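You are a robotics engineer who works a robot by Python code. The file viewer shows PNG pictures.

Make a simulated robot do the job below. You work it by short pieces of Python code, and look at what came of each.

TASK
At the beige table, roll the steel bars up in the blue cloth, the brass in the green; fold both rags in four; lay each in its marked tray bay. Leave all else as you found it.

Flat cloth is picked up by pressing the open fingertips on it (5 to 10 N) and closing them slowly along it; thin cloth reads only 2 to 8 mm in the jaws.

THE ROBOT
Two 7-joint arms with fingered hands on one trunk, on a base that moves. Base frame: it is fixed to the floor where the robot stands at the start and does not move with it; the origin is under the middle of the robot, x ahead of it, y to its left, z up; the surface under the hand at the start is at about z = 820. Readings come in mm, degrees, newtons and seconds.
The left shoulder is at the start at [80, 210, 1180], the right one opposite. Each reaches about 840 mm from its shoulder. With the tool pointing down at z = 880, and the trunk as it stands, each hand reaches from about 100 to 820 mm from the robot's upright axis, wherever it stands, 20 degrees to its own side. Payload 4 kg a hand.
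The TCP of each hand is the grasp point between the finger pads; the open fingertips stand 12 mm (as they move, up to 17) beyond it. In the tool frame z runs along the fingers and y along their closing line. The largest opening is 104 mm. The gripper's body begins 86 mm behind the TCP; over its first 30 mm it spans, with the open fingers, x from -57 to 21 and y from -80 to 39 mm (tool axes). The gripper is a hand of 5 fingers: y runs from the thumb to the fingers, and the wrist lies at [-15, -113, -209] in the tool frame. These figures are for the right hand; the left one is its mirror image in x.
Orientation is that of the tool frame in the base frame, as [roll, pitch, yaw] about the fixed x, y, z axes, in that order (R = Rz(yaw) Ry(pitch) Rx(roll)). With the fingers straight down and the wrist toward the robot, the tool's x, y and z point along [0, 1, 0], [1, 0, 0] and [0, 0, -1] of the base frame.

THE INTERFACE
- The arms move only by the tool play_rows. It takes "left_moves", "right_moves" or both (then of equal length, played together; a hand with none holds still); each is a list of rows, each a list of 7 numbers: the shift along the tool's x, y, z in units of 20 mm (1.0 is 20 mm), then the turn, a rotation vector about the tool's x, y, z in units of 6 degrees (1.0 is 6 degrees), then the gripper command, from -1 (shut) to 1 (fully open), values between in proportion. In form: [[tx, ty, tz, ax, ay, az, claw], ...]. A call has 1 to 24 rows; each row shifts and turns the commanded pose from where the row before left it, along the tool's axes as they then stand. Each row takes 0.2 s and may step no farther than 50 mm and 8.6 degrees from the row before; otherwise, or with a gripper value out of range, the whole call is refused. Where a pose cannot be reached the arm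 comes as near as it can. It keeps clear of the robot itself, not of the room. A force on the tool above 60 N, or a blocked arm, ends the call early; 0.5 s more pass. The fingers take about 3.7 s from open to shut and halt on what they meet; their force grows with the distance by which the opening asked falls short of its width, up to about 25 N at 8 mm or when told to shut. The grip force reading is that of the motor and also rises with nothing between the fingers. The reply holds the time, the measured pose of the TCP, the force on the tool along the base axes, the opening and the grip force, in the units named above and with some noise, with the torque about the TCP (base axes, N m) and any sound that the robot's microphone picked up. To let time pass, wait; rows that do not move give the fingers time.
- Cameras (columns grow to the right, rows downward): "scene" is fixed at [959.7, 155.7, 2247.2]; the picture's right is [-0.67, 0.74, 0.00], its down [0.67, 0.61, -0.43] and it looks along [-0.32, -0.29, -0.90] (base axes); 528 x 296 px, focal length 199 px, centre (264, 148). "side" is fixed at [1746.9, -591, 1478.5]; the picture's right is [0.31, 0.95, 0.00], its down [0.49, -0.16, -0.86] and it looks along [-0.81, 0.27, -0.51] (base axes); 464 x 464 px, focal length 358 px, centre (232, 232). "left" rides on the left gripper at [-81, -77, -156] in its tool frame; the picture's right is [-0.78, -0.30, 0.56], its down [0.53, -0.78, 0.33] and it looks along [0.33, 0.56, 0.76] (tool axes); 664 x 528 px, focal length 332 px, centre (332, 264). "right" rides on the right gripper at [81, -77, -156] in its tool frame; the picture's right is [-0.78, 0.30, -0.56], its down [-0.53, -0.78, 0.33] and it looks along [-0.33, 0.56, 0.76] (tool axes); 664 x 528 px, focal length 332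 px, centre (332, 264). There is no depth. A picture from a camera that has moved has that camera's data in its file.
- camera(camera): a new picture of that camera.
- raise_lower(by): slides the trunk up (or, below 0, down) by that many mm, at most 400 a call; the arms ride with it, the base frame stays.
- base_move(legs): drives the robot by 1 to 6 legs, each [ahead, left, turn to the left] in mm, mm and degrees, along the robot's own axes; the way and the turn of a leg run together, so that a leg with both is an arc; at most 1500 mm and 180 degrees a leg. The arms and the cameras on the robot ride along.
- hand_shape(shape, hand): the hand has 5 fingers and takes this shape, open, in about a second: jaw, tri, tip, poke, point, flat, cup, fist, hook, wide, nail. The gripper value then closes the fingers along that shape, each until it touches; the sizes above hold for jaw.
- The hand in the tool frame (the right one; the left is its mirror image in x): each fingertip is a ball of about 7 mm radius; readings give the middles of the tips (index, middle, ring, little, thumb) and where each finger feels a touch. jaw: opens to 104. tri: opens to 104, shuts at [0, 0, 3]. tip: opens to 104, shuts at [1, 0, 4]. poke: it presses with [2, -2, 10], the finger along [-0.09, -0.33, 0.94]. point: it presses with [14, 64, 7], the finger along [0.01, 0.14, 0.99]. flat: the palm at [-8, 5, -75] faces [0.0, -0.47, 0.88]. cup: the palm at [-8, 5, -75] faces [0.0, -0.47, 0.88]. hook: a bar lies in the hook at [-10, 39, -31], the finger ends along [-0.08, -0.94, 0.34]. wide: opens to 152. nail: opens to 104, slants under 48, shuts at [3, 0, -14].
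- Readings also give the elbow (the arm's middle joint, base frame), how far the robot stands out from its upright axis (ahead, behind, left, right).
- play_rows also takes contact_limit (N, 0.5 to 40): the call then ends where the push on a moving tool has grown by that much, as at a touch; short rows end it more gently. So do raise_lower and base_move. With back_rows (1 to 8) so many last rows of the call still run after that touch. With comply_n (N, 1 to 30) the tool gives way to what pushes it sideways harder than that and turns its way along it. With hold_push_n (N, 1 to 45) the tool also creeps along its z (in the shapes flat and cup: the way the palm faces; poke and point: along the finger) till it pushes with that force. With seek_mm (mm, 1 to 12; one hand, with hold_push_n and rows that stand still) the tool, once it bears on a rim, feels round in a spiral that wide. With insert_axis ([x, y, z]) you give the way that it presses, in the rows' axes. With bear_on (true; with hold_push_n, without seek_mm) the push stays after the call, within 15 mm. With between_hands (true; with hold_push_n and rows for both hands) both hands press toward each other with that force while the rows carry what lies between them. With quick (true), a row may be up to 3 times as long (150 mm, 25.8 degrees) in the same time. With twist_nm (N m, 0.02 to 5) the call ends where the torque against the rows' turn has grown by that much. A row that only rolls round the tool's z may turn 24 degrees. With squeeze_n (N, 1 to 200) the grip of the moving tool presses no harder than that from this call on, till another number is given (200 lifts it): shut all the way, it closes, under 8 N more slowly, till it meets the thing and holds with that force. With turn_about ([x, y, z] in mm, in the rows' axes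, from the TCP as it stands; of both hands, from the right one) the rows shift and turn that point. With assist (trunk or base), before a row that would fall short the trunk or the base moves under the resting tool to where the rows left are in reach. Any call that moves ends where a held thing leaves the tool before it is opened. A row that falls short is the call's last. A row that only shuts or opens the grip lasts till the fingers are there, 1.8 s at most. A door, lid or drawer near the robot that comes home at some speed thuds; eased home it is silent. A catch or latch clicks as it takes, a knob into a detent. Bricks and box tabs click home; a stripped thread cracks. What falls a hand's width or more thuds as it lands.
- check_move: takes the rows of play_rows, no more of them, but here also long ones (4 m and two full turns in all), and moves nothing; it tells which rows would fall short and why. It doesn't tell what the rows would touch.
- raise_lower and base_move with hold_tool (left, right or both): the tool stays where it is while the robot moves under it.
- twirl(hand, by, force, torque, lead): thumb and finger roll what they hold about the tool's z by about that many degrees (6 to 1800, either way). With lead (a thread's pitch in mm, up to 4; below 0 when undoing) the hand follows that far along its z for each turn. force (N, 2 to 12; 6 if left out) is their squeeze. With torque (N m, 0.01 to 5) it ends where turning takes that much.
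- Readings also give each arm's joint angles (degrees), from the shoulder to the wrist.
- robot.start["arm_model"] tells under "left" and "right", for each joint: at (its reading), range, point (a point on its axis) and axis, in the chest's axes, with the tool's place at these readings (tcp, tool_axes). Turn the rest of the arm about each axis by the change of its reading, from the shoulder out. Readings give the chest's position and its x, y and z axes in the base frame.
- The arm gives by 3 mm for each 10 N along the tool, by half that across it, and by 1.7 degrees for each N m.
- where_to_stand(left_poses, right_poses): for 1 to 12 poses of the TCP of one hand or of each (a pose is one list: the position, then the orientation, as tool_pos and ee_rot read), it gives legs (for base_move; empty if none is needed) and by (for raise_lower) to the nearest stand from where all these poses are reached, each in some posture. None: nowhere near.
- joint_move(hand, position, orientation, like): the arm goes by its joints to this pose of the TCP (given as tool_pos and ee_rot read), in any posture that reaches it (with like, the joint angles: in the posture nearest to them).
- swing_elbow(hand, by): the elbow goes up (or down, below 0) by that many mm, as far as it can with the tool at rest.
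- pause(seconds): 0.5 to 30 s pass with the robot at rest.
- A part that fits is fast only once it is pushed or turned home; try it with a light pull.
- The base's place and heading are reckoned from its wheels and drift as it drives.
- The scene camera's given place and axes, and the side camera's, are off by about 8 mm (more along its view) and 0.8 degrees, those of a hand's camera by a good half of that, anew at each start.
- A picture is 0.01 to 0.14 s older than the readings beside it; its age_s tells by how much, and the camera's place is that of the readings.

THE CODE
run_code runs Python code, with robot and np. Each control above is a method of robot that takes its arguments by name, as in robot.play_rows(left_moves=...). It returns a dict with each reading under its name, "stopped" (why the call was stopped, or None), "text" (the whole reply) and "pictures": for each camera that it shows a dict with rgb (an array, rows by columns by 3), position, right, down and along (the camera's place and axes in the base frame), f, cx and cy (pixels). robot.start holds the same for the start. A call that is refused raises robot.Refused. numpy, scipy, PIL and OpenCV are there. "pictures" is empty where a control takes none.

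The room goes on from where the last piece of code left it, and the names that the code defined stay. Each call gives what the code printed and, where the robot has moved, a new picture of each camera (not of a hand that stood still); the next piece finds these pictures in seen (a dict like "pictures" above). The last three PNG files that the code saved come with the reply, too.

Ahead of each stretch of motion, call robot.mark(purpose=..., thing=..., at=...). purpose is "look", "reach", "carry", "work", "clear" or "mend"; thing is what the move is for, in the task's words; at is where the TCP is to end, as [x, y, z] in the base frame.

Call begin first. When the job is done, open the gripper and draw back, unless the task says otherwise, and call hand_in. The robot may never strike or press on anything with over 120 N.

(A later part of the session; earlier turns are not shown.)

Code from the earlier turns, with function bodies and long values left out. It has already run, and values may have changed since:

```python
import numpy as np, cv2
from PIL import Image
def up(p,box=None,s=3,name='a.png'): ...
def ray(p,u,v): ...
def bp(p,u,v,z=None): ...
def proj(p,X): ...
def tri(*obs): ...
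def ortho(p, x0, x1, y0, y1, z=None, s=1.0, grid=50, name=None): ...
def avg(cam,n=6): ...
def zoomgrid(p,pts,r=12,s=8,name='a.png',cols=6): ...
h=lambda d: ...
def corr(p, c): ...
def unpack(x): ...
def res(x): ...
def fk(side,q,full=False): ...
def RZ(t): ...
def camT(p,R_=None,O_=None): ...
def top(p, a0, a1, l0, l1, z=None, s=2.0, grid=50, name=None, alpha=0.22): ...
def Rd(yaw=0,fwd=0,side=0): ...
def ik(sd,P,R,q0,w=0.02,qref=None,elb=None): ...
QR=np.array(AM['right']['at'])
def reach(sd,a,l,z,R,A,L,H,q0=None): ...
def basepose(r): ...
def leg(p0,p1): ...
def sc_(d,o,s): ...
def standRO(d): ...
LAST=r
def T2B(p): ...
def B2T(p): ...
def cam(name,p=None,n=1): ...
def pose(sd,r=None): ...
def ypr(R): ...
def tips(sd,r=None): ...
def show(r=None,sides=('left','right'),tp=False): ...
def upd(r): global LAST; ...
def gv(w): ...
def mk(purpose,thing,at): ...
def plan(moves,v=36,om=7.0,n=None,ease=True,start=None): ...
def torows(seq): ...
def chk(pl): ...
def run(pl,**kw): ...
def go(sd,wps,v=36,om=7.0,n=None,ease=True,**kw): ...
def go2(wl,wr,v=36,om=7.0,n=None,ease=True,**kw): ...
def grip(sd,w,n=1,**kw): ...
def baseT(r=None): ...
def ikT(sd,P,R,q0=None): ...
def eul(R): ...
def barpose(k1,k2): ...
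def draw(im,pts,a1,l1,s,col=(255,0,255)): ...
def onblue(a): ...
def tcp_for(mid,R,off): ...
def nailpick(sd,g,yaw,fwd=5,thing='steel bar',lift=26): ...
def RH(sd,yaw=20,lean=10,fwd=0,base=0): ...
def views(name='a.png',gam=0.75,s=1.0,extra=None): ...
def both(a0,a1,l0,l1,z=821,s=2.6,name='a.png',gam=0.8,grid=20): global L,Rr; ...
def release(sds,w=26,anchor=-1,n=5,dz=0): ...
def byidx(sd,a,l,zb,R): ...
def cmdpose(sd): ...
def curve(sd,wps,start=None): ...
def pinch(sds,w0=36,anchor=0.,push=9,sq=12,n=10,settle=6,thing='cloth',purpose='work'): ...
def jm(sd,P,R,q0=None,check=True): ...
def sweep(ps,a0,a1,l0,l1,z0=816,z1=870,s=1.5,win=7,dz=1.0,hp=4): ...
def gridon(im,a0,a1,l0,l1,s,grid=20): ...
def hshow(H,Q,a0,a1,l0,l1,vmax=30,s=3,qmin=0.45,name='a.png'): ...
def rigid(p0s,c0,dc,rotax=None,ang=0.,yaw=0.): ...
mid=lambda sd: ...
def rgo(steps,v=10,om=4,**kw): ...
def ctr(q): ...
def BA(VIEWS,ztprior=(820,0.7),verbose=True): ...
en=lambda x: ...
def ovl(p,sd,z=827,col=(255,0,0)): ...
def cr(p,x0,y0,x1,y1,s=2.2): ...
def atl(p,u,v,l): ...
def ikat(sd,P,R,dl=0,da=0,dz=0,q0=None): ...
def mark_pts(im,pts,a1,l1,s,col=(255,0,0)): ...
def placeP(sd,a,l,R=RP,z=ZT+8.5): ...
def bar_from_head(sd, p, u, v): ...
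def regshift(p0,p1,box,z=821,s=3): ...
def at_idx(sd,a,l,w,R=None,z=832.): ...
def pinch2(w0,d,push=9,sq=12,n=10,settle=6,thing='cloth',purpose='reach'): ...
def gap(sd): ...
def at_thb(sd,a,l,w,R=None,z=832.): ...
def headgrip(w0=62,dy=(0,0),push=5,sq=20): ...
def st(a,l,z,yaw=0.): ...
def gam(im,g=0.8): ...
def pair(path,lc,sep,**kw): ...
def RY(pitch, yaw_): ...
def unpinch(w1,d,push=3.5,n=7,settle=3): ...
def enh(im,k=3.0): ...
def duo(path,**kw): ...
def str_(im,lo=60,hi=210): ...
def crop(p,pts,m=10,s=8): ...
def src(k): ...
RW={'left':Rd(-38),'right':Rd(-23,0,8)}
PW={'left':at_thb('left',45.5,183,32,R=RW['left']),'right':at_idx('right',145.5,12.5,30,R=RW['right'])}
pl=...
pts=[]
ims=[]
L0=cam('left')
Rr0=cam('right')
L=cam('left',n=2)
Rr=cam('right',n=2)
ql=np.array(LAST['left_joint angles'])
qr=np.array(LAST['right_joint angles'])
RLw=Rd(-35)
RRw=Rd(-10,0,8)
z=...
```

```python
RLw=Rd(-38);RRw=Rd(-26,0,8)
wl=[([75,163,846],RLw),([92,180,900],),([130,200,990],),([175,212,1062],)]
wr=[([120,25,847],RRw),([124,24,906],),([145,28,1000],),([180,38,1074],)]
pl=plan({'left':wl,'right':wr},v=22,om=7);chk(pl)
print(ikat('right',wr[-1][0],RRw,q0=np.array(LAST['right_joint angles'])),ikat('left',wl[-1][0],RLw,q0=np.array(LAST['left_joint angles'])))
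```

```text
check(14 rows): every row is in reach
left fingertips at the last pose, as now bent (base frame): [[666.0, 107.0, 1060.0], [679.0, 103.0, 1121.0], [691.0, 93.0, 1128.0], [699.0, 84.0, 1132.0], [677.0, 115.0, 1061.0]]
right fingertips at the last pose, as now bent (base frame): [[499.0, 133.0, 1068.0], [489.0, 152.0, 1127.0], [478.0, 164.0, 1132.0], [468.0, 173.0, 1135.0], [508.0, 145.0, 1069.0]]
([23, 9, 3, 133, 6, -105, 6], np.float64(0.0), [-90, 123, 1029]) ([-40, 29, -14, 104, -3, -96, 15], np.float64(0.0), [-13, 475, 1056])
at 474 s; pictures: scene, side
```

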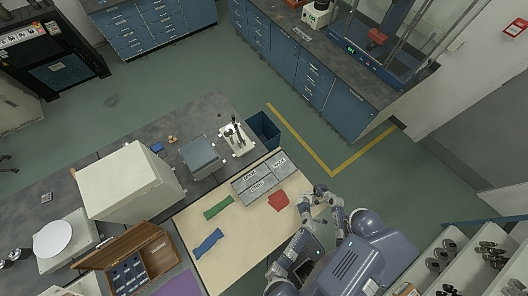

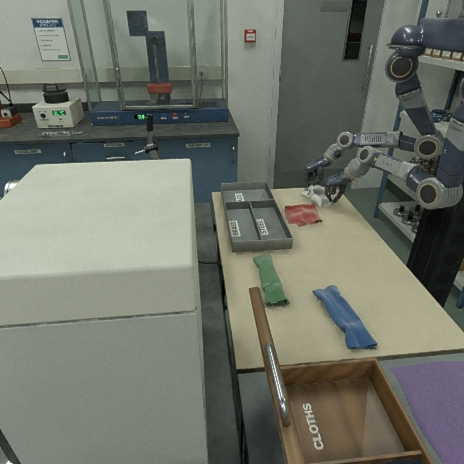

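```python
wl=[([75,163,846],RLw),([88,180,900],),([118,198,990],),([150,210,1064],)]
wr=[([120,25,847],RRw),([124,24,906],),([140,28,1000],),([166,36,1076],)]
mk('work','white rag',[160,580,1040])
go2(wl,wr,v=22,om=7);show();print(gap('left'),gap('right'))
S=cam('side',n=3);L=cam('left',n=2);Rr=cam('right',n=2)
Image.fromarray(cv2.resize(S['rgb'][110:240,260:400],None,fx=7,fy=7,interpolation=cv2.INTER_CUBIC)).save('a.png')
```

```text
t 477.7 stopped: None chest z 1327.0
  left [ 151.   208.5 1063.9] ypr [-38.1  -0.1   0.3] F [-0.5 -0.5  0.6] w 3.8 gf 11.8 q [-43  27 -15 108  -6 -99  18] elb [ -21  472 1052]
  right [ 166.9   35.8 1072.6] ypr [-26.   -0.9   7.9] F [ 0.9 -1.5 -1.1] w 6.1 gf 11.2 q [  31    7   -3  136    8 -107    6] elb [ -97  120 1027]
  > left joints allow a turn about the tool's z of: [210.0, -160.0]
  > right joints allow a turn about the tool's z of: [30.0, -240.0]
14.8 14.5
at 478 s; pictures: scene, right, left, side, a.png
```

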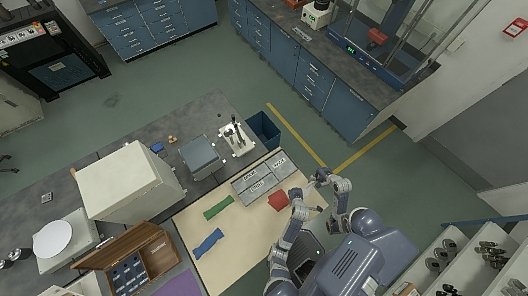

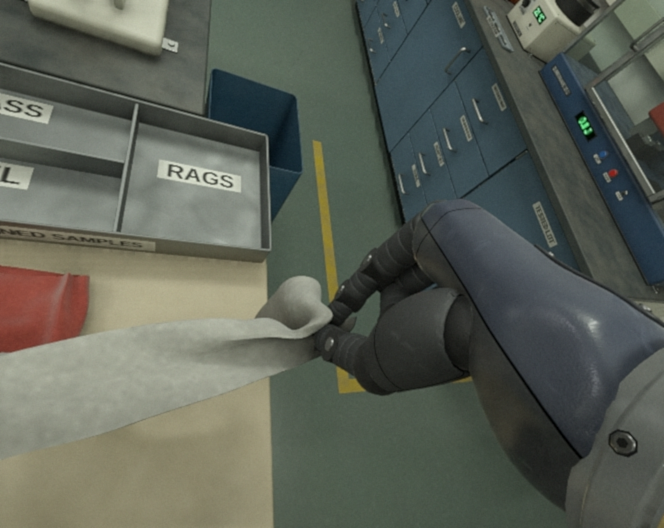

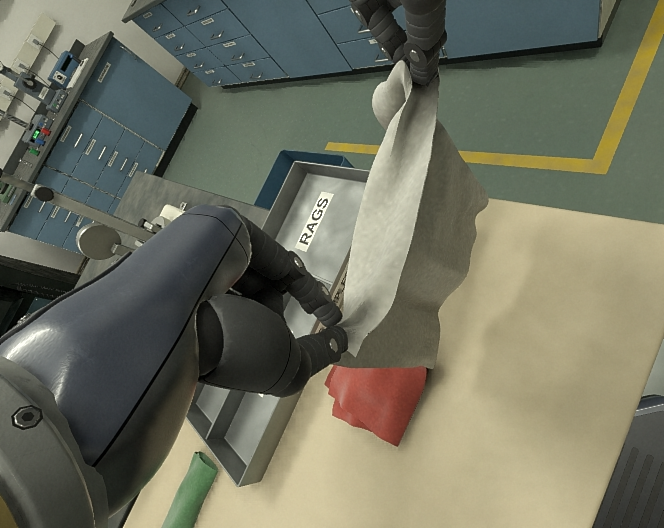

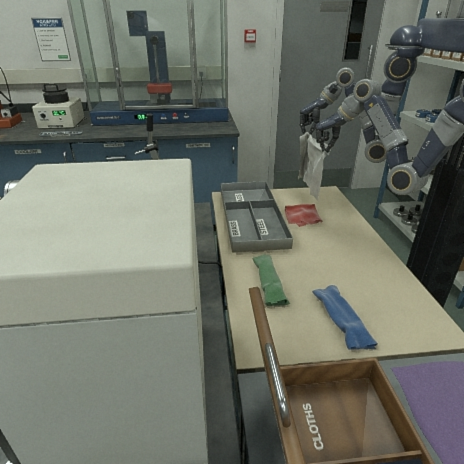

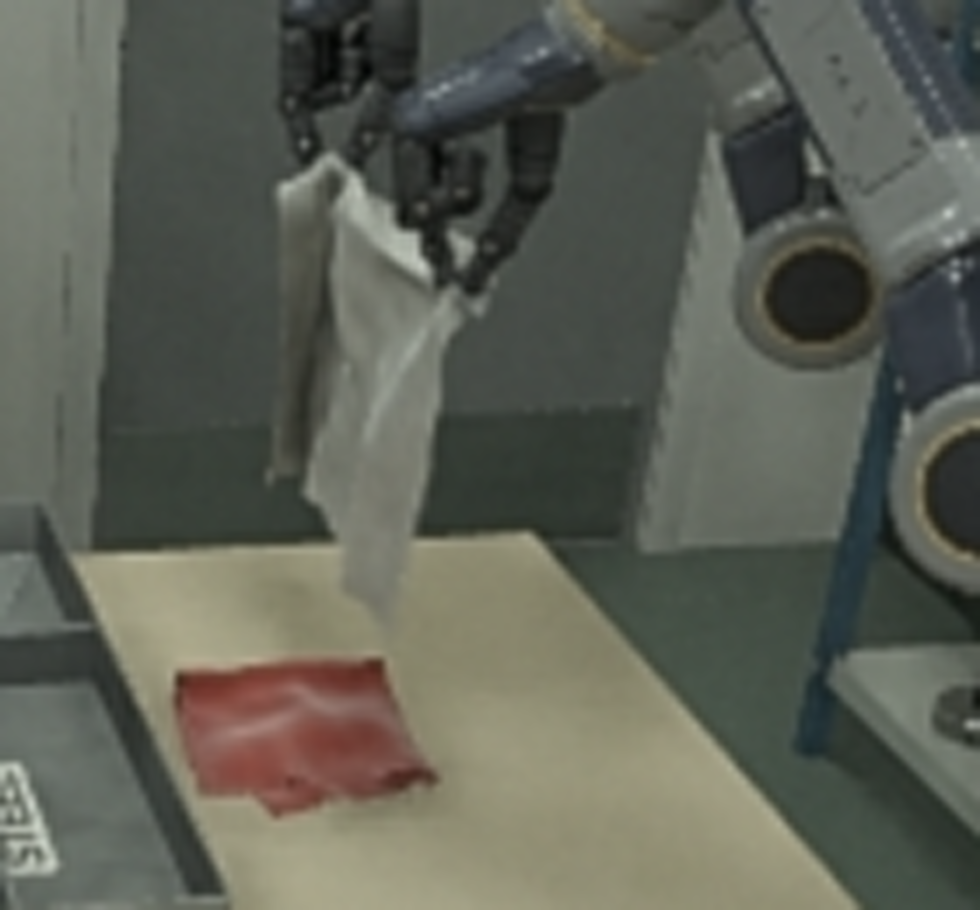

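```python
S=cam('side',n=8);L=cam('left',n=4);Rr=cam('right',n=4);C=cam('scene',n=6)
print('LB',tri((L,436,368),(S,260+390/7,110+635/7)))
print('RB?',tri((L,488,203),(S,260+270/7,110+480/7)),tri((L,488,203),(S,260+308/7,110+495/7)))
Image.fromarray(enh(gam(cv2.resize(L['rgb'][40:390,300:520],None,fx=3.4,fy=3.4,interpolation=cv2.INTER_CUBIC),0.7),2)).save('a.png')
Image.fromarray(enh(gam(cv2.resize(Rr['rgb'][250:400,170:390],None,fx=5,fy=5,interpolation=cv2.INTER_CUBIC),0.7),2)).save('b.png')
Image.fromarray(enh(gam(cv2.resize(S['rgb'][125:210,290:340],None,fx=13,fy=13,interpolation=cv2.INTER_CUBIC),0.7),1.5)).save('c.png')
```

```text
LB (array([159.02802857, 213.63605172, 856.02908013]), [array([-4., -5.]), array([1.5, 0.6])])
RB? (array([175.60959343,  24.0473859 , 868.01023428]), [array([-5.3, -5.6]), array([1.6, 1.1])]) (array([164.11042119,  32.40214907, 868.60154317]), [array([2.3, 2.5]), array([-0.7, -0.5])])
at 480 s; pictures: a.png, b.png, c.png
```

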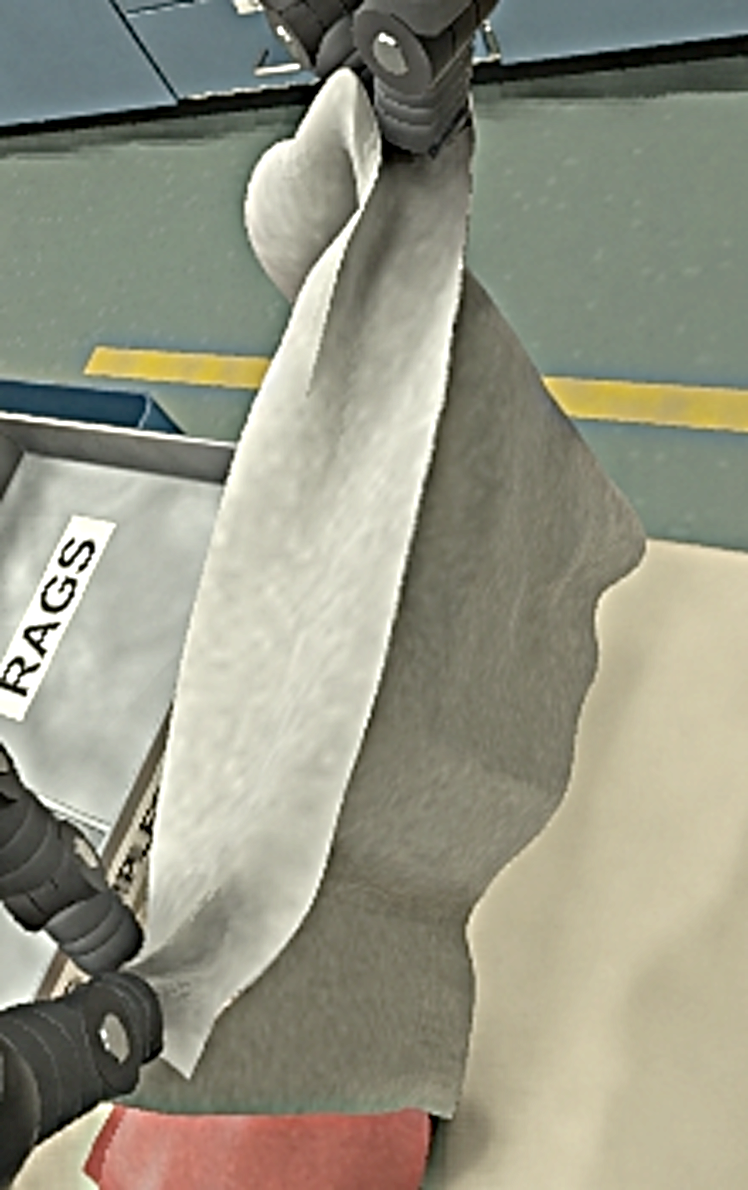

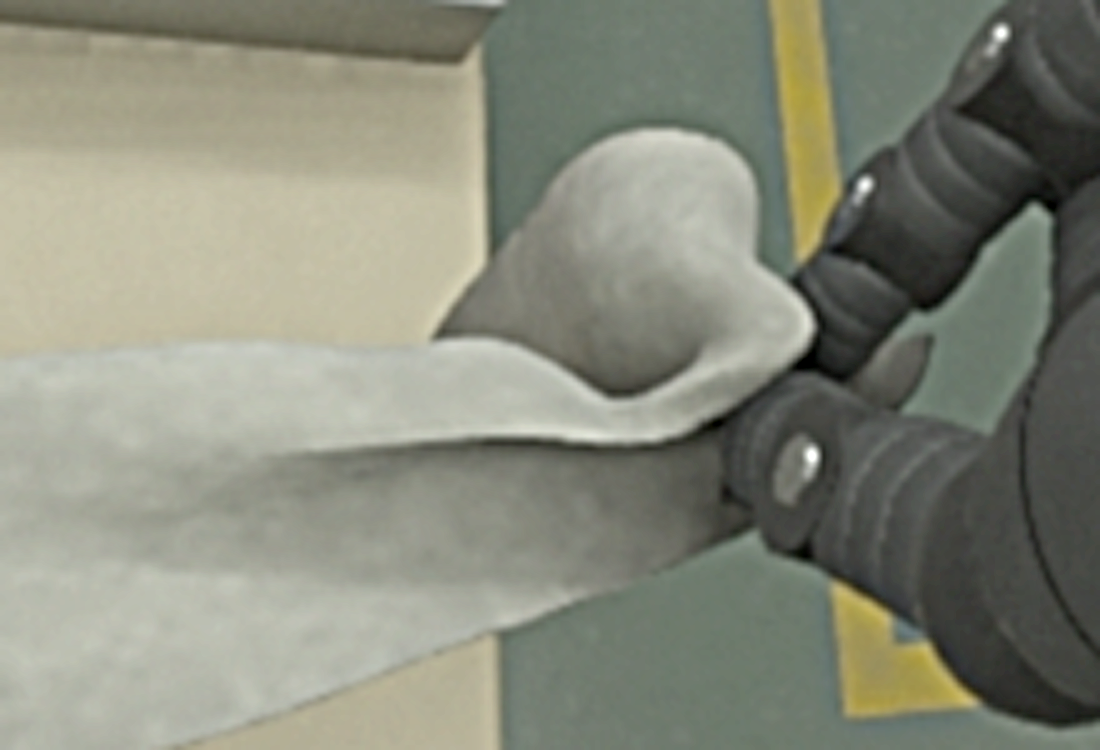

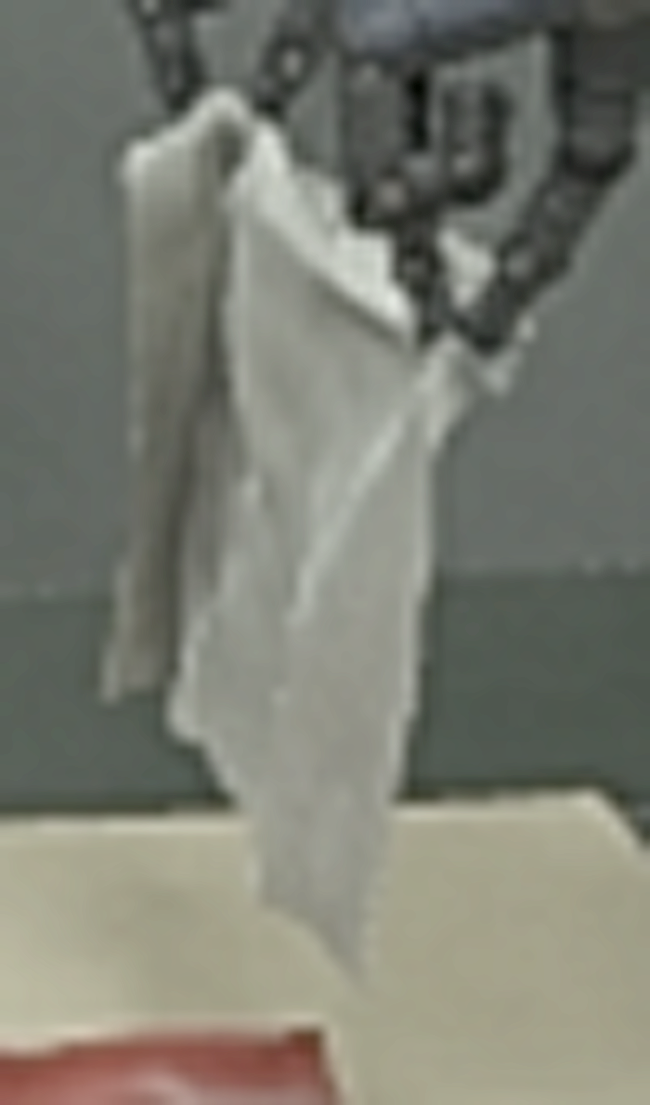

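```python
ql=np.array(LAST['left_joint angles']);qr=np.array(LAST['right_joint angles'])
RLw=Rd(-42)
for yr in(-60,-75):
  RRw=Rd(yr,0,0);print('yaw',yr)
  for a,z,lc,dl in[(175,1072,303,0),(175,1072,260,0),(150,1020,490,187),(305,893,490,187),(180,850,490,187)]:
    print((a,z,lc),'L',ikat('left',[a,lc+96,z],RLw,dl=dl,q0=ql),'R',ikat('right',[a-8,lc-96,z],RRw,dl=dl,q0=qr))
RRw=Rd(-72)
pl=plan({'left':[([165,300,1068],Rd(-42)),([175,397,1068],RLw)],'right':[([168,118,1076],Rd(-48,0,4)),([170,207,1076],RRw)]},v=22,om=6);chk(pl)
```

```text
yaw -60
(175, 1072, 303) L ([-19, 14, 3, 128, 15, -107, -16], np.float64(0.0), [-61, 532, 1032]) R ([-82, 31, 52, 119, -72, -113, 48], np.float64(0.0), [-109, 276, 1064])
(175, 1072, 260) L ([-25, 17, -2, 124, 10, -105, -9], np.float64(0.0), [-51, 524, 1034]) R ([-75, 26, 52, 124, -66, -113, 42], np.float64(0.0), [-98, 253, 1053])
(150, 1020, 490) L ([-24, -1, 5, 129, 14, -93, -18], np.float64(0.0), [-135, 747, 1027]) R ([71, -33, -97, 119, -72, -100, 56], np.float64(0.0), [-184, 464, 1073])
(305, 893, 490) L ([-14, 15, 4, 85, 19, -68, -34], np.float64(0.0), [-57, 724, 1032]) R ([-8, 22, -24, 78, -28, -98, 87], np.float64(0.0), [-20, 324, 1042])
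(180, 850, 490) L ([-28, -10, 9, 101, 18, -57, -28], np.float64(0.0), [-178, 770, 1035]) R ([0, -2, -36, 93, -38, -96, 94], np.float64(0.0), [-138, 307, 1028])
yaw -75
(175, 1072, 303) L ([-19, 14, 3, 128, 15, -107, -16], np.float64(0.0), [-61, 532, 1032]) R ([90, -50, -109, 112, -90, -101, 57], np.float64(0.0), [-132, 356, 1128])
(175, 1072, 260) L ([-25, 17, -2, 124, 10, -105, -9], np.float64(0.0), [-51, 524, 1034]) R ([94, -47, -107, 117, -86, -98, 49], np.float64(0.0), [-118, 349, 1120])
(150, 1020, 490) L ([-24, -1, 5, 129, 14, -93, -18], np.float64(0.0), [-135, 747, 1027]) R ([79, -39, -101, 114, -80, -103, 66], np.float64(0.0), [-169, 496, 1091])
(305, 893, 490) L ([-14, 15, 4, 85, 19, -68, -34], np.float64(0.0), [-57, 724, 1032]) R ([-13, 27, -21, 71, -27, -105, 100], np.float64(0.0), [5, 338, 1052])
(180, 850, 490) L ([-28, -10, 9, 101, 18, -57, -28], np.float64(0.0), [-178, 770, 1035]) R ([-6, 5, -33, 88, -32, -106, 109], np.float64(0.0), [-102, 309, 1027])
check(10 rows): every row is in reach
left fingertips at the last pose, as now bent (base frame): [[848.0, 70.0, 1064.0], [861.0, 65.0, 1127.0], [873.0, 54.0, 1134.0], [880.0, 44.0, 1138.0], [860.0, 77.0, 1066.0]]
right fingertips at the last pose, as now bent (base frame): [[662.0, 113.0, 1072.0], [671.0, 125.0, 1134.0], [672.0, 141.0, 1141.0], [671.0, 153.0, 1146.0], [677.0, 114.0, 1073.0]]
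at 480 s; pictures: scene, side
```

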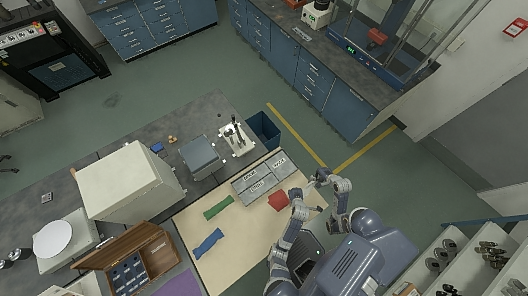

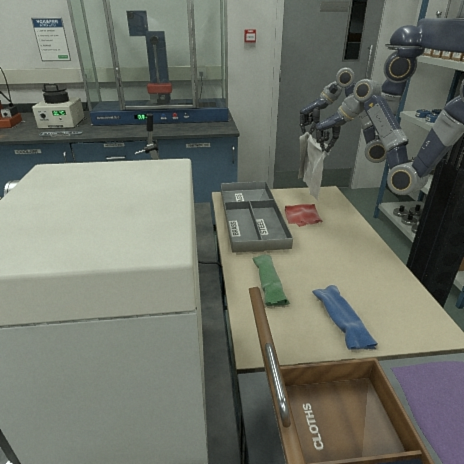

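```python
for yr,fw,sd_ in((-65,-15,0),(-70,-22,0),(-70,-22,8),(-60,-18,8)):
  RRw=Rd(yr,fw,sd_);print('R',yr,fw,sd_,'cam',(RRw@[81,-77,-156]).round(),'wrist',(RRw@[-15,-113,-209]).round())
  q=qr
  for a,z,lc,dl in[(175,1072,200,0),(175,1072,293,0),(150,1020,490,197),(305,893,490,197),(180,850,490,197)]:
    o=ikat('right',[a-8,lc-96,z],RRw,dl=dl,q0=q);q=np.array(o[0],float);print('  ',(a,z,lc),o)
```

```text
R -65 -15 0 cam [ 59.  65. 171.] wrist [-37.  44. 231.]
   (175, 1072, 200) ([-55, 39, 62, 124, -60, -113, 20], np.float64(0.0), [-24, 291, 1088])
   (175, 1072, 293) ([-74, 43, 62, 119, -69, -113, 37], np.float64(0.0), [-76, 328, 1103])
   (150, 1020, 490) ([-90, 33, 77, 122, -59, -110, 47], np.float64(0.0), [-132, 489, 1073])
   (305, 893, 490) ([-59, 40, 72, 79, -56, -80, 56], np.float64(0.0), [-33, 501, 1094])
   (180, 850, 490) ([-76, -1, 51, 97, -21, -96, 87], np.float64(0.0), [-133, 314, 1028])
R -70 -22 0 cam [ 72.  40. 173.] wrist [-23.  20. 236.]
   (175, 1072, 200) ([-52, 47, 66, 122, -64, -113, 18], np.float64(0.0), [6, 312, 1119])
   (175, 1072, 293) ([-71, 50, 67, 119, -70, -113, 35], np.float64(0.0), [-57, 350, 1129])
   (150, 1020, 490) ([-84, 42, 82, 122, -60, -107, 42], np.float64(0.0), [-113, 530, 1103])
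   (305, 893, 490) ([-56, 46, 78, 77, -57, -81, 54], np.float64(0.0), [-9, 515, 1115])
   (180, 850, 490) ([-88, 42, 109, 97, -51, -73, 51], np.float64(0.0), [-126, 535, 1108])
R -70 -22 8 cam [ 52.  29. 183.] wrist [-51.  11. 232.]
   (175, 1072, 200) ([-53, 44, 69, 127, -55, -113, 22], np.float64(0.0), [-7, 304, 1106])
   (175, 1072, 293) ([-74, 44, 67, 125, -62, -113, 42], np.float64(0.0), [-74, 333, 1108])
   (150, 1020, 490) ([-92, 37, 87, 127, -52, -106, 50], np.float64(0.0), [-138, 508, 1087])
   (305, 893, 490) ([-61, 41, 80, 84, -49, -78, 57], np.float64(0.0), [-35, 509, 1100])
   (180, 850, 490) ([-95, 43, 117, 102, -45, -66, 52], np.float64(0.0), [-148, 536, 1112])
R -60 -18 8 cam [ 40.  48. 181.] wrist [-60.  16. 230.]
   (175, 1072, 200) ([-54, 39, 67, 129, -49, -113, 17], np.float64(0.0), [-21, 289, 1088])
   (175, 1072, 293) ([-74, 39, 65, 126, -58, -113, 36], np.float64(0.0), [-81, 314, 1090])
   (150, 1020, 490) ([-96, 31, 86, 128, -48, -105, 46], np.float64(0.0), [-149, 481, 1071])
   (305, 893, 490) ([-63, 38, 78, 85, -46, -76, 50], np.float64(0.0), [-49, 498, 1087])
   (180, 850, 490) ([-99, 42, 119, 103, -44, -62, 45], np.float64(0.0), [-163, 530, 1109])
at 480 s; pictures: none, as the robot has not moved
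```

```python
def elbows(sd,P,R,dl=0,dz=0,da=0):
    res=[]
    for q1 in(-60,-30,0,30,60):
        for q2 in(-10,25,60):
            for q3 in(-90,-50,-10):
                q,e,el=ikT(sd,np.array(P,float)-[da,dl,dz],R,np.array([q1,q2,q3,110,-30,-90,70.]))
                if e<1: res.append((q.round().astype(int).tolist(),(el+[da,dl,dz]).round().astype(int).tolist()))
    return res
for dz in(0,100):
  for yr,fw,s_ in((-68,-15,0),(-68,-20,15)):
    RRw=Rd(yr,fw,s_);print('dz',dz,yr,fw,s_)
    for a,z in[(160,1030),(305,893),(180,850)]:
        r=elbows('right',[a,394,z],RRw,dl=197,dz=dz)
        r=[x for x in r if x[1][1]<345]
        r.sort(key=lambda x:abs(x[0][5]))
        print('  ',a,z,len(r),r[:1],sorted(r,key=lambda x:x[1][2])[:1])
```

```text
dz 0 -68 -15 0
   160 1030 2 [([37, 71, -96, 119, 59, -113, 147], [102, 141, 1233])] [([37, 71, -96, 119, 59, -113, 147], [102, 141, 1233])]
   305 893 33 [([2, 27, -28, 76, -10, -100, 89], [7, 314, 1052])] [([-4, 26, -17, 76, -15, -100, 85], [0, 331, 1049])]
   180 850 44 [([3, 1, -27, 95, -22, -97, 89], [-125, 320, 1027])] [([3, 1, -27, 95, -22, -97, 89], [-125, 320, 1027])]
dz 0 -68 -20 15
   160 1030 2 [([51, 55, -96, 129, 36, -113, 143], [27, 126, 1156])] [([51, 55, -96, 129, 36, -113, 143], [27, 126, 1156])]
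   305 893 39 [([-10, 15, -3, 87, -15, -88, 87], [-54, 338, 1033])] [([-10, 15, -3, 87, -15, -88, 87], [-54, 338, 1033])]
   180 850 30 [([17, -12, -31, 103, -21, -79, 89], [-190, 342, 1037])] [([3, -10, -19, 103, -20, -80, 92], [-186, 327, 1035])]
dz 100 -68 -15 0
   160 1030 41 [([-18, 3, -8, 110, -23, -112, 84], [-117, 325, 1127])] [([-18, 3, -8, 110, -23, -112, 84], [-117, 325, 1127])]
   305 893 37 [([-10, 23, -9, 59, -18, -82, 90], [-14, 344, 1144])] [([-10, 23, -9, 59, -18, -82, 90], [-14, 344, 1144])]
   180 850 44 [([3, 1, -27, 77, -22, -79, 96], [-127, 320, 1127])] [([3, 1, -27, 77, -22, -79, 96], [-127, 320, 1127])]
dz 100 -68 -20 15
   160 1030 30 [([20, -11, -36, 119, -23, -94, 85], [-187, 343, 1136])] [([3, -10, -21, 119, -20, -96, 89], [-182, 325, 1134])]
   305 893 41 [([-16, 13, 5, 71, -17, -69, 91], [-67, 344, 1131])] [([-16, 13, 5, 71, -17, -69, 91], [-67, 344, 1131])]
   180 850 33 [([19, -11, -30, 84, -23, -60, 95], [-186, 343, 1136])] [([2, -10, -17, 84, -21, -62, 98], [-182, 325, 1134])]
at 480 s; pictures: none, as the robot has not moved
```

```python
mk('carry','white rag',[160,596,1040])
TRAY0=cam('right',n=2)
upd(robot.base_move(legs=[leg(baseT(),[-193,540,0])]));print(baseT(),LAST['stopped'],gap('left'),gap('right'))
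if not LAST['stopped']:
    upd(robot.raise_lower(by=110,hold_tool='both'))
show();print(gap('left'),gap('right'))
RLw=Rd(-42);RRw=Rd(-68,-16,10)
pl=plan({'left':[([160,505,1066],Rd(-42)),([165,592,1060],RLw)],'right':[([164,322,1074],Rd(-48,-8,9)),([158,402,1068],RRw)]},v=20,om=6);chk(pl)
```

```text
[-1.91573687e+02  5.37602934e+02  1.35321375e-01] None 14.8 14.5
t 484.4 stopped: None chest z 1437.0
  left [ 151.5  407.  1062.7] ypr [-38.   -0.2   0.4] F [-0.2 -1.8  0.6] w 3.8 gf 12.0 q [-42  14 -15  99  -9 -78  19] elb [ -70  719 1141]
  right [ 167.3  234.  1071.2] ypr [-26.1  -0.8   7.7] F [1.8 2.7 0. ] w 6.1 gf 12.2 q [ 32 -14  -3 125   7 -75   0] elb [-191  376 1151]
14.8 14.5
check(11 rows): every row is in reach
left fingertips at the last pose, as now bent (base frame): [[1041.0, 40.0, 1057.0], [1054.0, 35.0, 1120.0], [1066.0, 23.0, 1127.0], [1073.0, 14.0, 1131.0], [1053.0, 46.0, 1059.0]]
right fingertips at the last pose, as now bent (base frame): [[857.0, 84.0, 1065.0], [847.0, 104.0, 1124.0], [845.0, 121.0, 1129.0], [843.0, 133.0, 1132.0], [871.0, 86.0, 1070.0]]
at 485 s; pictures: scene, right, left, side
```

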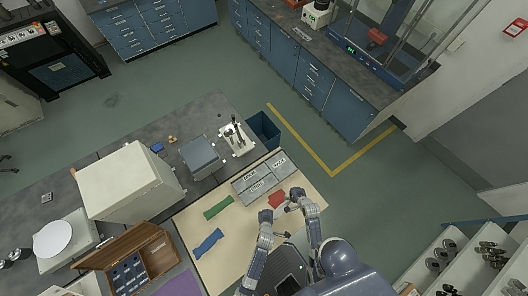

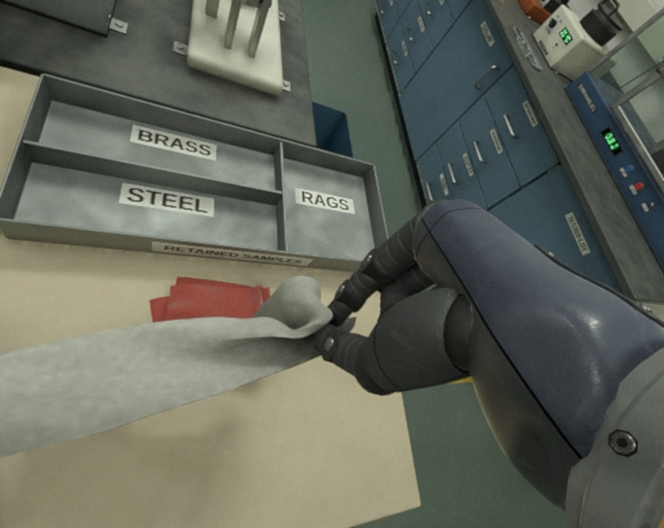

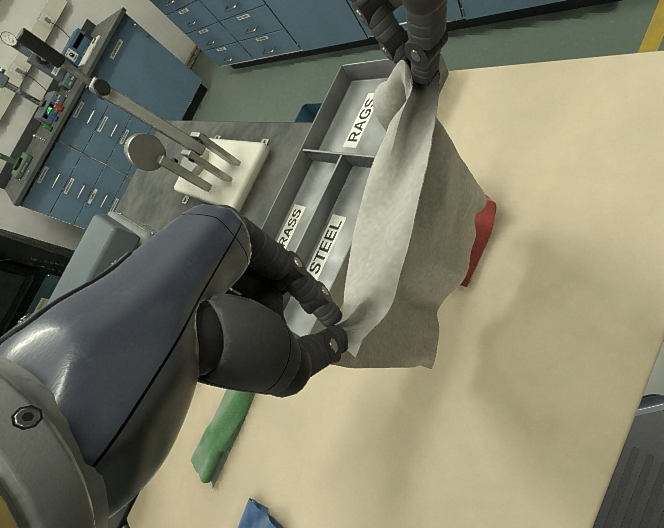

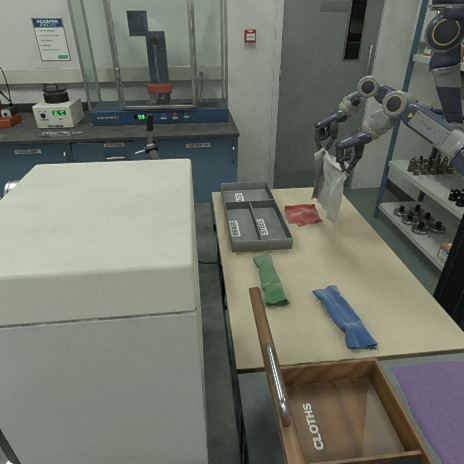

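```python
T1=cam('right',n=2)
try: print('drift',regshift(TRAY0,T1,(310,530,160,260),z=858))
except Exception as e: print(e)
mk('work','white rag',[165,590,1058])
go2([([160,503,1065],Rd(-42)),([165,588,1060],RLw)],[([164,326,1073],Rd(-48,-8,9)),([158,408,1068],RRw)],v=20,om=6);show();print(gap('left'),gap('right'))
S=cam('side',n=6);L=cam('left',n=3);Rr=cam('right',n=3)
Image.fromarray(enh(gam(cv2.resize(L['rgb'][30:390,300:520],None,fx=3.2,fy=3.2,interpolation=cv2.INTER_CUBIC),0.7),2)).save('a.png')
Image.fromarray(enh(gam(cv2.resize(S['rgb'][145:255,305:375],None,fx=10,fy=10,interpolation=cv2.INTER_CUBIC),0.7),1.5)).save('c.png')
```

```text
drift (array([ 1.3472487 , -0.17580128], dtype=float32), 0.8156448631572747)
t 487.8 stopped: None chest z 1436.7
  left [ 164.7  588.6 1060.3] ypr [-41.9  -0.    0.1] F [-0.1 -2.7  1.2] w 3.8 gf 11.6 q [-22  -7   1 119  13 -77 -20] elb [-166  770 1142]
  right [ 157.   408.7 1068.8] ypr [-68.  -16.    9.9] F [ 2.5 -0.4  0.3] w 6.1 gf 12.4 q [  16   -2  -43  119  -25 -110   90] elb [-138  322 1137]
  > left joints allow a turn about the tool's z of: [70.0, -90.0]
  > right joints allow a turn about the tool's z of: [0.0, -160.0]
14.8 14.5
at 488 s; pictures: scene, right, left, side, a.png, c.png
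```

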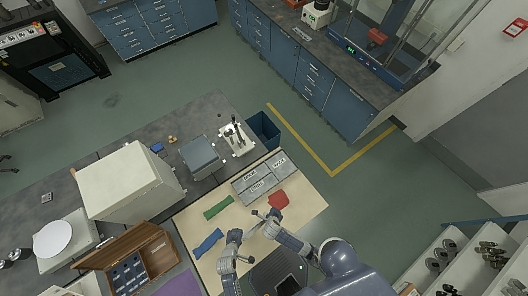

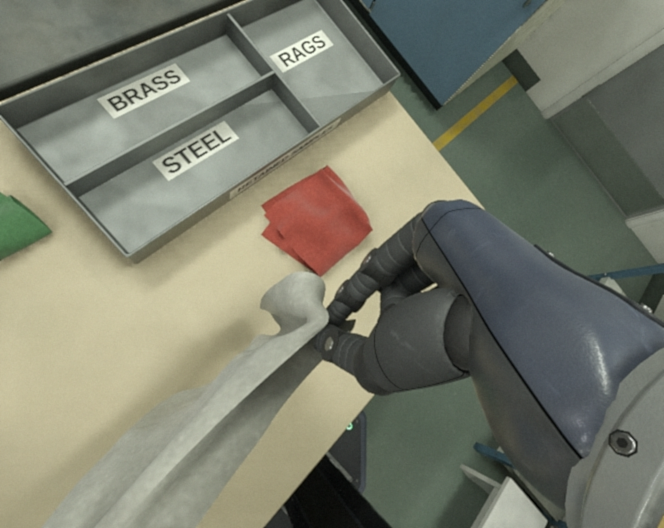

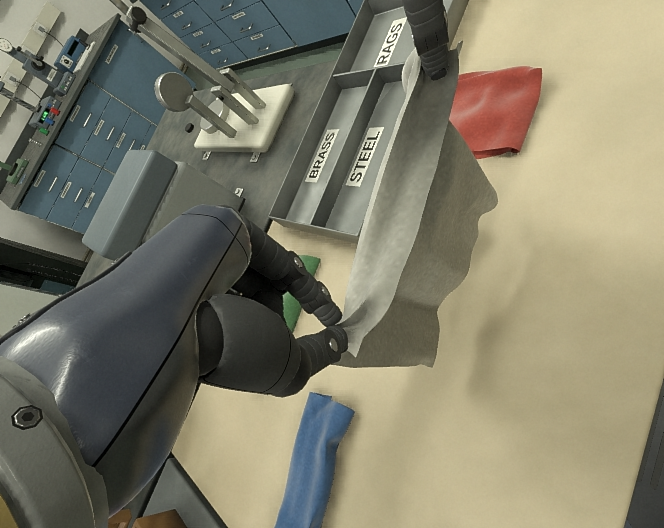

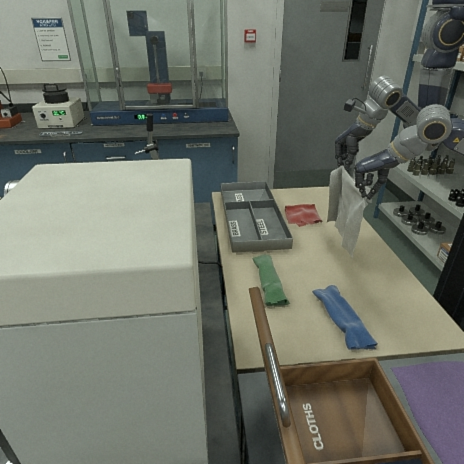

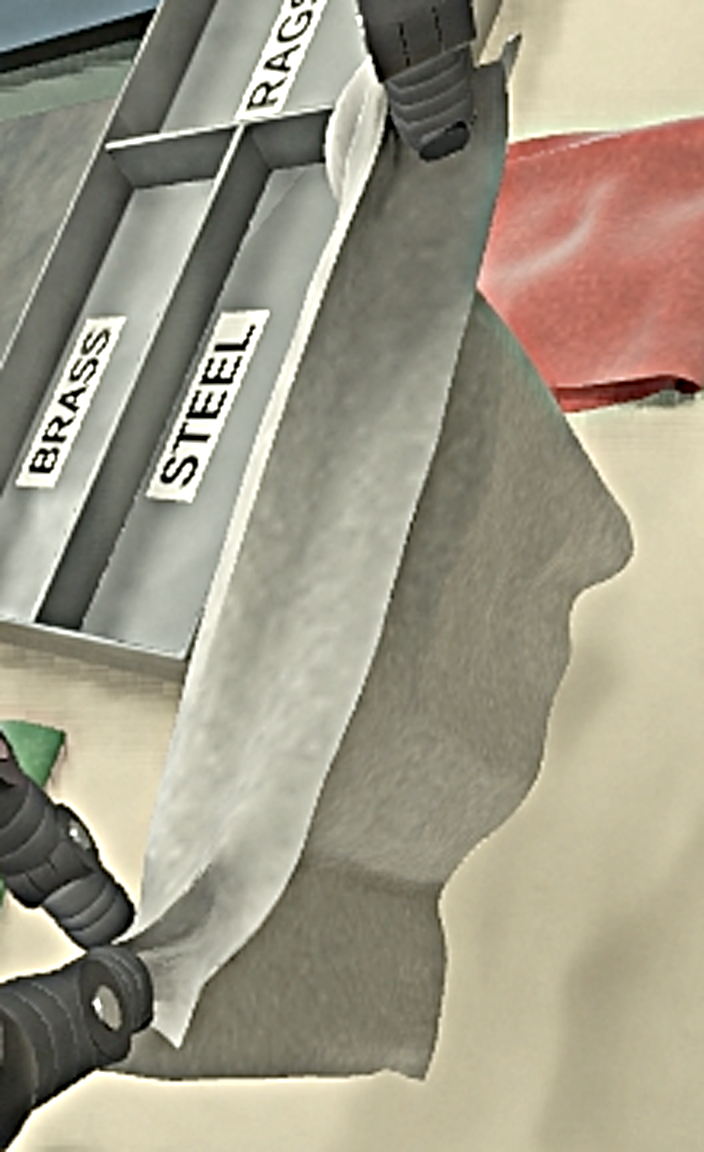

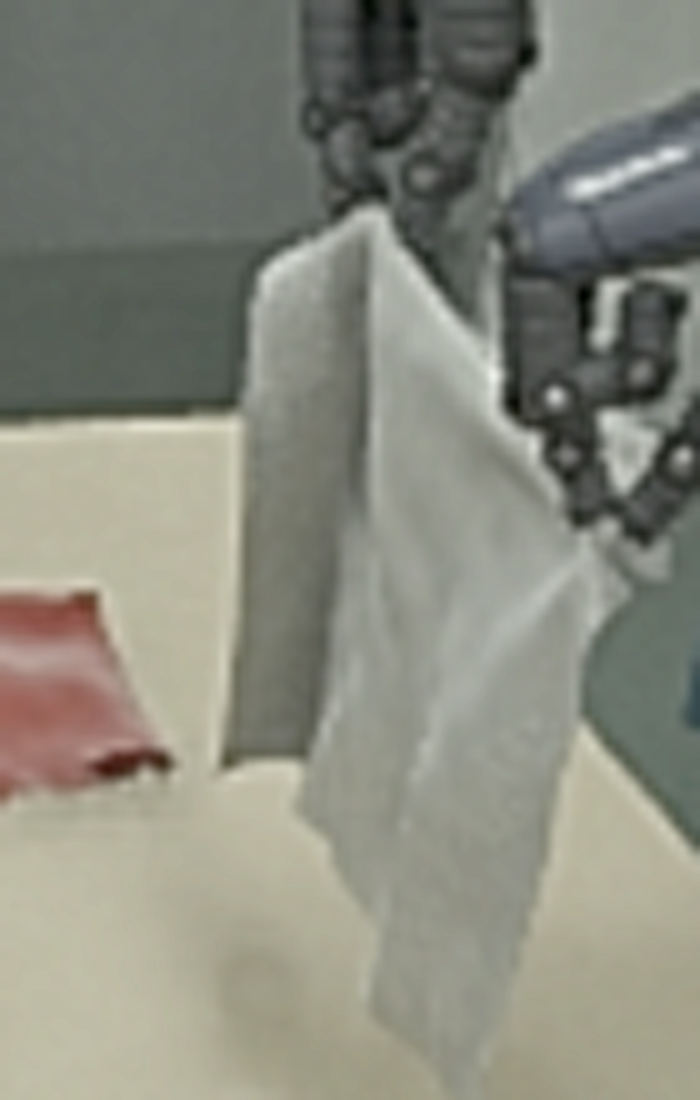

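```python
C=cam('scene',n=8)
sp=lambda x,y:(S,305+x/10,145+y/10)
print('RBcorner?',tri((Rr,261,306),sp(222,770)))
print('bend',tri((L,497,204),sp(310,760)),tri((L,497,204),sp(400,760)))
print('LB',tri((L,433,367),sp(470,1110)))
for zz in(845,855,865): print(zz,bp(S,305+22.2,145+77,zz).round(),bp(L,497,204,zz).round(),bp(L,433,367,zz).round(),bp(Rr,261,306,zz).round(),bp(L,479,218,zz).round(),bp(L,468,270,zz).round(),bp(L,438,310,zz).round())
print(Rr['position'],L['position'])
Image.fromarray(enh(gam(cv2.resize(Rr['rgb'][255:420,170:390],None,fx=5,fy=5,interpolation=cv2.INTER_CUBIC),0.7),2)).save('b.png')
im,o=crop(C,[[100,350,830],[260,350,830],[100,650,830],[260,650,830],[160,400,1080],[160,600,1080]],4,16);Image.fromarray(im).save('a.png');print(o)
im,o=crop(S,[[100,350,830],[260,350,830],[100,650,830],[260,650,830],[160,400,1080],[160,600,1080]],4,8);Image.fromarray(im).save('c.png');print(o)
```

```text
RBcorner? (array([189.71361181, 405.87586129, 873.95939049]), [array([0.4, 1.5]), array([-0.5, -0.1])])
bend (array([157.96989028, 412.30286347, 877.17271536]), [array([-1.3, -1.8]), array([0.5, 0.5])]) (array([144.26722239, 429.34100265, 894.05125972]), [array([4.9, 7.1]), array([-1.9, -1.7])])
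LB (array([171.13606237, 593.48876981, 859.46195947]), [array([-2. , -3.1]), array([1.1, 0.6])])
845 [167. 358. 845.] [166. 399. 845.] [173. 596. 845.] [191. 401. 845.] [180. 418. 845.] [172. 482. 845.] [189. 535. 845.]
855 [175. 375. 855.] [163. 403. 855.] [170. 596. 855.] [191. 403. 855.] [177. 423. 855.] [169. 485. 855.] [185. 537. 855.]
865 [182. 392. 865.] [160. 408. 865.] [166. 595. 865.] [191. 404. 865.] [173. 427. 865.] [166. 487. 865.] [181. 538. 865.]
[ 199.82525256  457.71420362 1250.75508579] [  50.83761403  578.30783159 1216.60372542]
(np.int64(224), np.int64(200))
(np.int64(296), np.int64(159))
at 488 s; pictures: b.png, a.png, c.png
```

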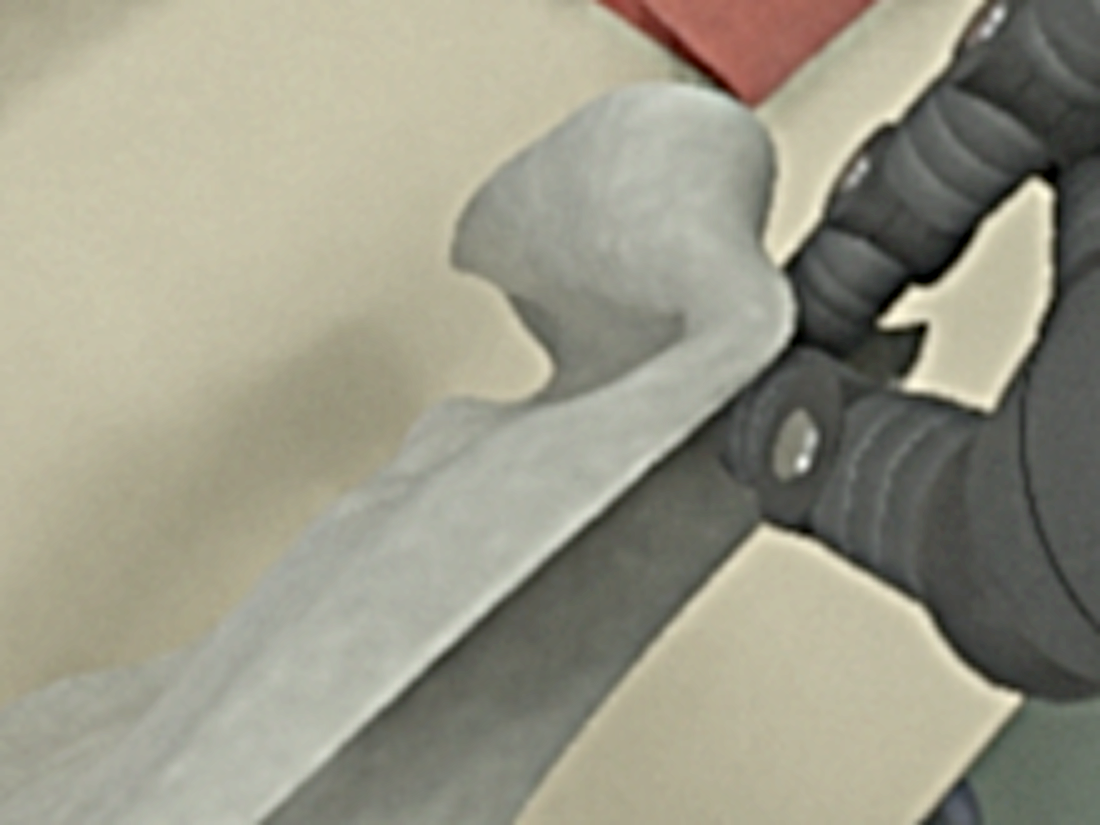

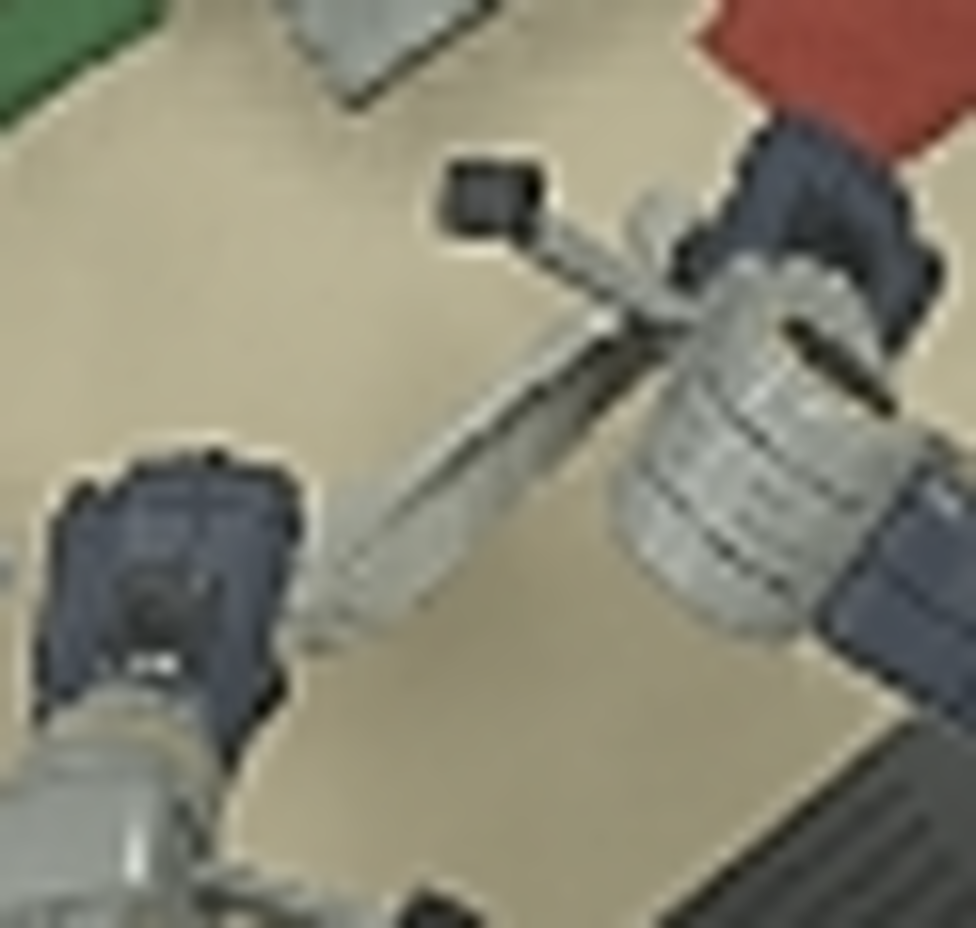

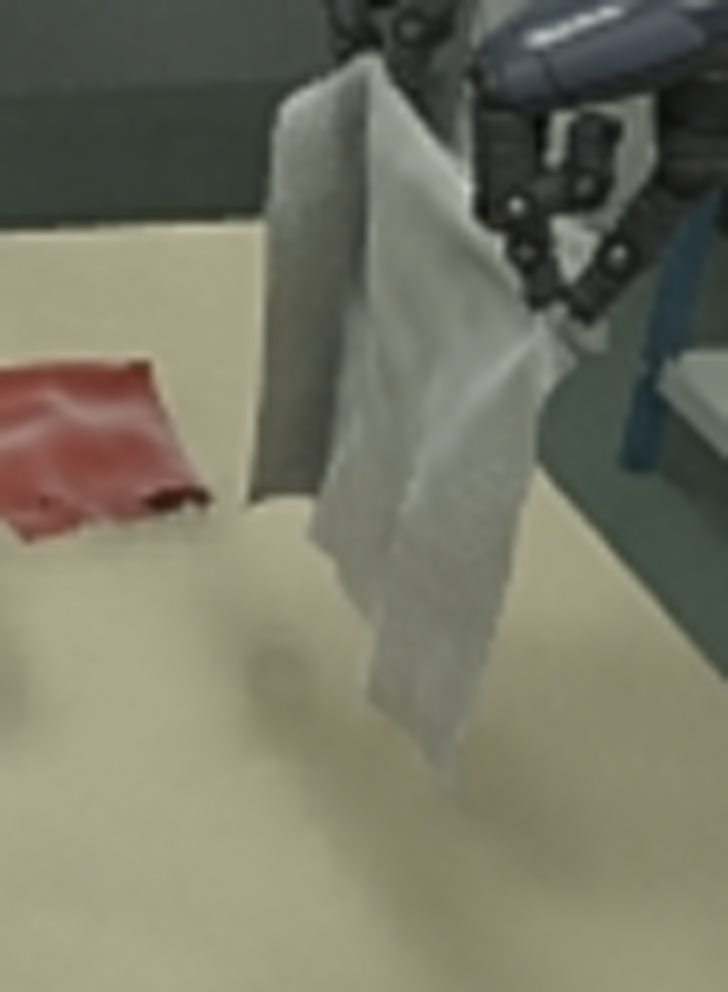

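```python
def wpair(path,off=(-5,-180,-8),Rl=None,Rr_=None,**kw):
    wl=[];wr=[]
    for pt in path:
        P=np.array(pt[:3],float);o=np.array(pt[3] if len(pt)>3 else off,float)
        wl.append((P,RLw if Rl is None else Rl));wr.append((P+o,RRw if Rr_ is None else Rr_))
    return plan({'left':wl,'right':wr},**kw)
RRw=Rd(-70,-14,8)
pl=wpair([(128,578,1036),(116,586,1016),(146,613,1000),(190,616,965),(235,616,925),(272,616,893)],v=15,om=5);chk(pl)
```

```text
check(21 rows): every row is in reach
left fingertips at the last pose, as now bent (base frame): [[1040.0, -70.0, 889.0], [1054.0, -75.0, 952.0], [1066.0, -86.0, 959.0], [1073.0, -96.0, 963.0], [1053.0, -63.0, 891.0]]
right fingertips at the last pose, as now bent (base frame): [[866.0, -31.0, 881.0], [859.0, -12.0, 942.0], [858.0, 5.0, 947.0], [856.0, 17.0, 950.0], [881.0, -29.0, 886.0]]
at 488 s; pictures: scene, side
```

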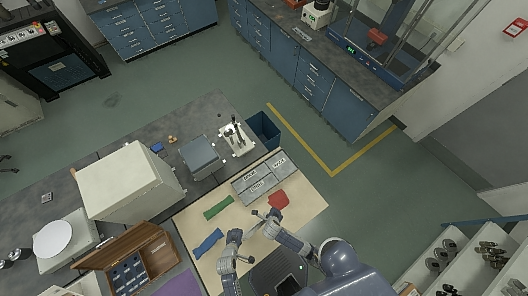

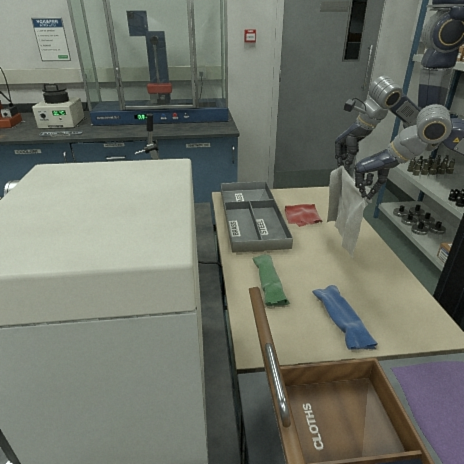

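```python
mk('work','white rag',[272,616,893])
run(wpair([(128,578,1036),(116,586,1016),(146,613,1000),(190,616,965)],v=15,om=5));show();print(gap('left'),gap('right'))
S=cam('side',n=6);L=cam('left',n=3);Rr=cam('right',n=3)
Image.fromarray(enh(gam(np.hstack([top(X,70,260,360,660,z=822,s=2.3,grid=20) for X in(L,Rr)])),2)).save('a.png')
im,o=crop(S,[[80,370,820],[280,370,820],[80,650,820],[280,650,820],[190,420,980],[190,620,980]],4,9);Image.fromarray(im).save('c.png');print(o)
```

```text
t 491.4 stopped: None chest z 1436.7
  left [190.  615.8 965.4] ypr [-42.4  -0.   -0.4] F [-1.3 -0.2  1.3] w 3.8 gf 11.6 q [-21  -9   8 101  22 -61 -34] elb [-175  770 1144]
  right [185.5 435.8 957.5] ypr [-69.9 -13.9   8.3] F [ 2.2 -1.2  0. ] w 6.1 gf 11.8 q [ 15   0 -47  95 -24 -93 104] elb [-131  320 1137]
  > left joints allow a turn about the tool's z of: [190.0, -80.0]
  > right joints allow a turn about the tool's z of: [60.0, -300.0]
14.8 14.5
(np.int64(292), np.int64(191))
at 492 s; pictures: scene, right, left, side, a.png, c.png
```

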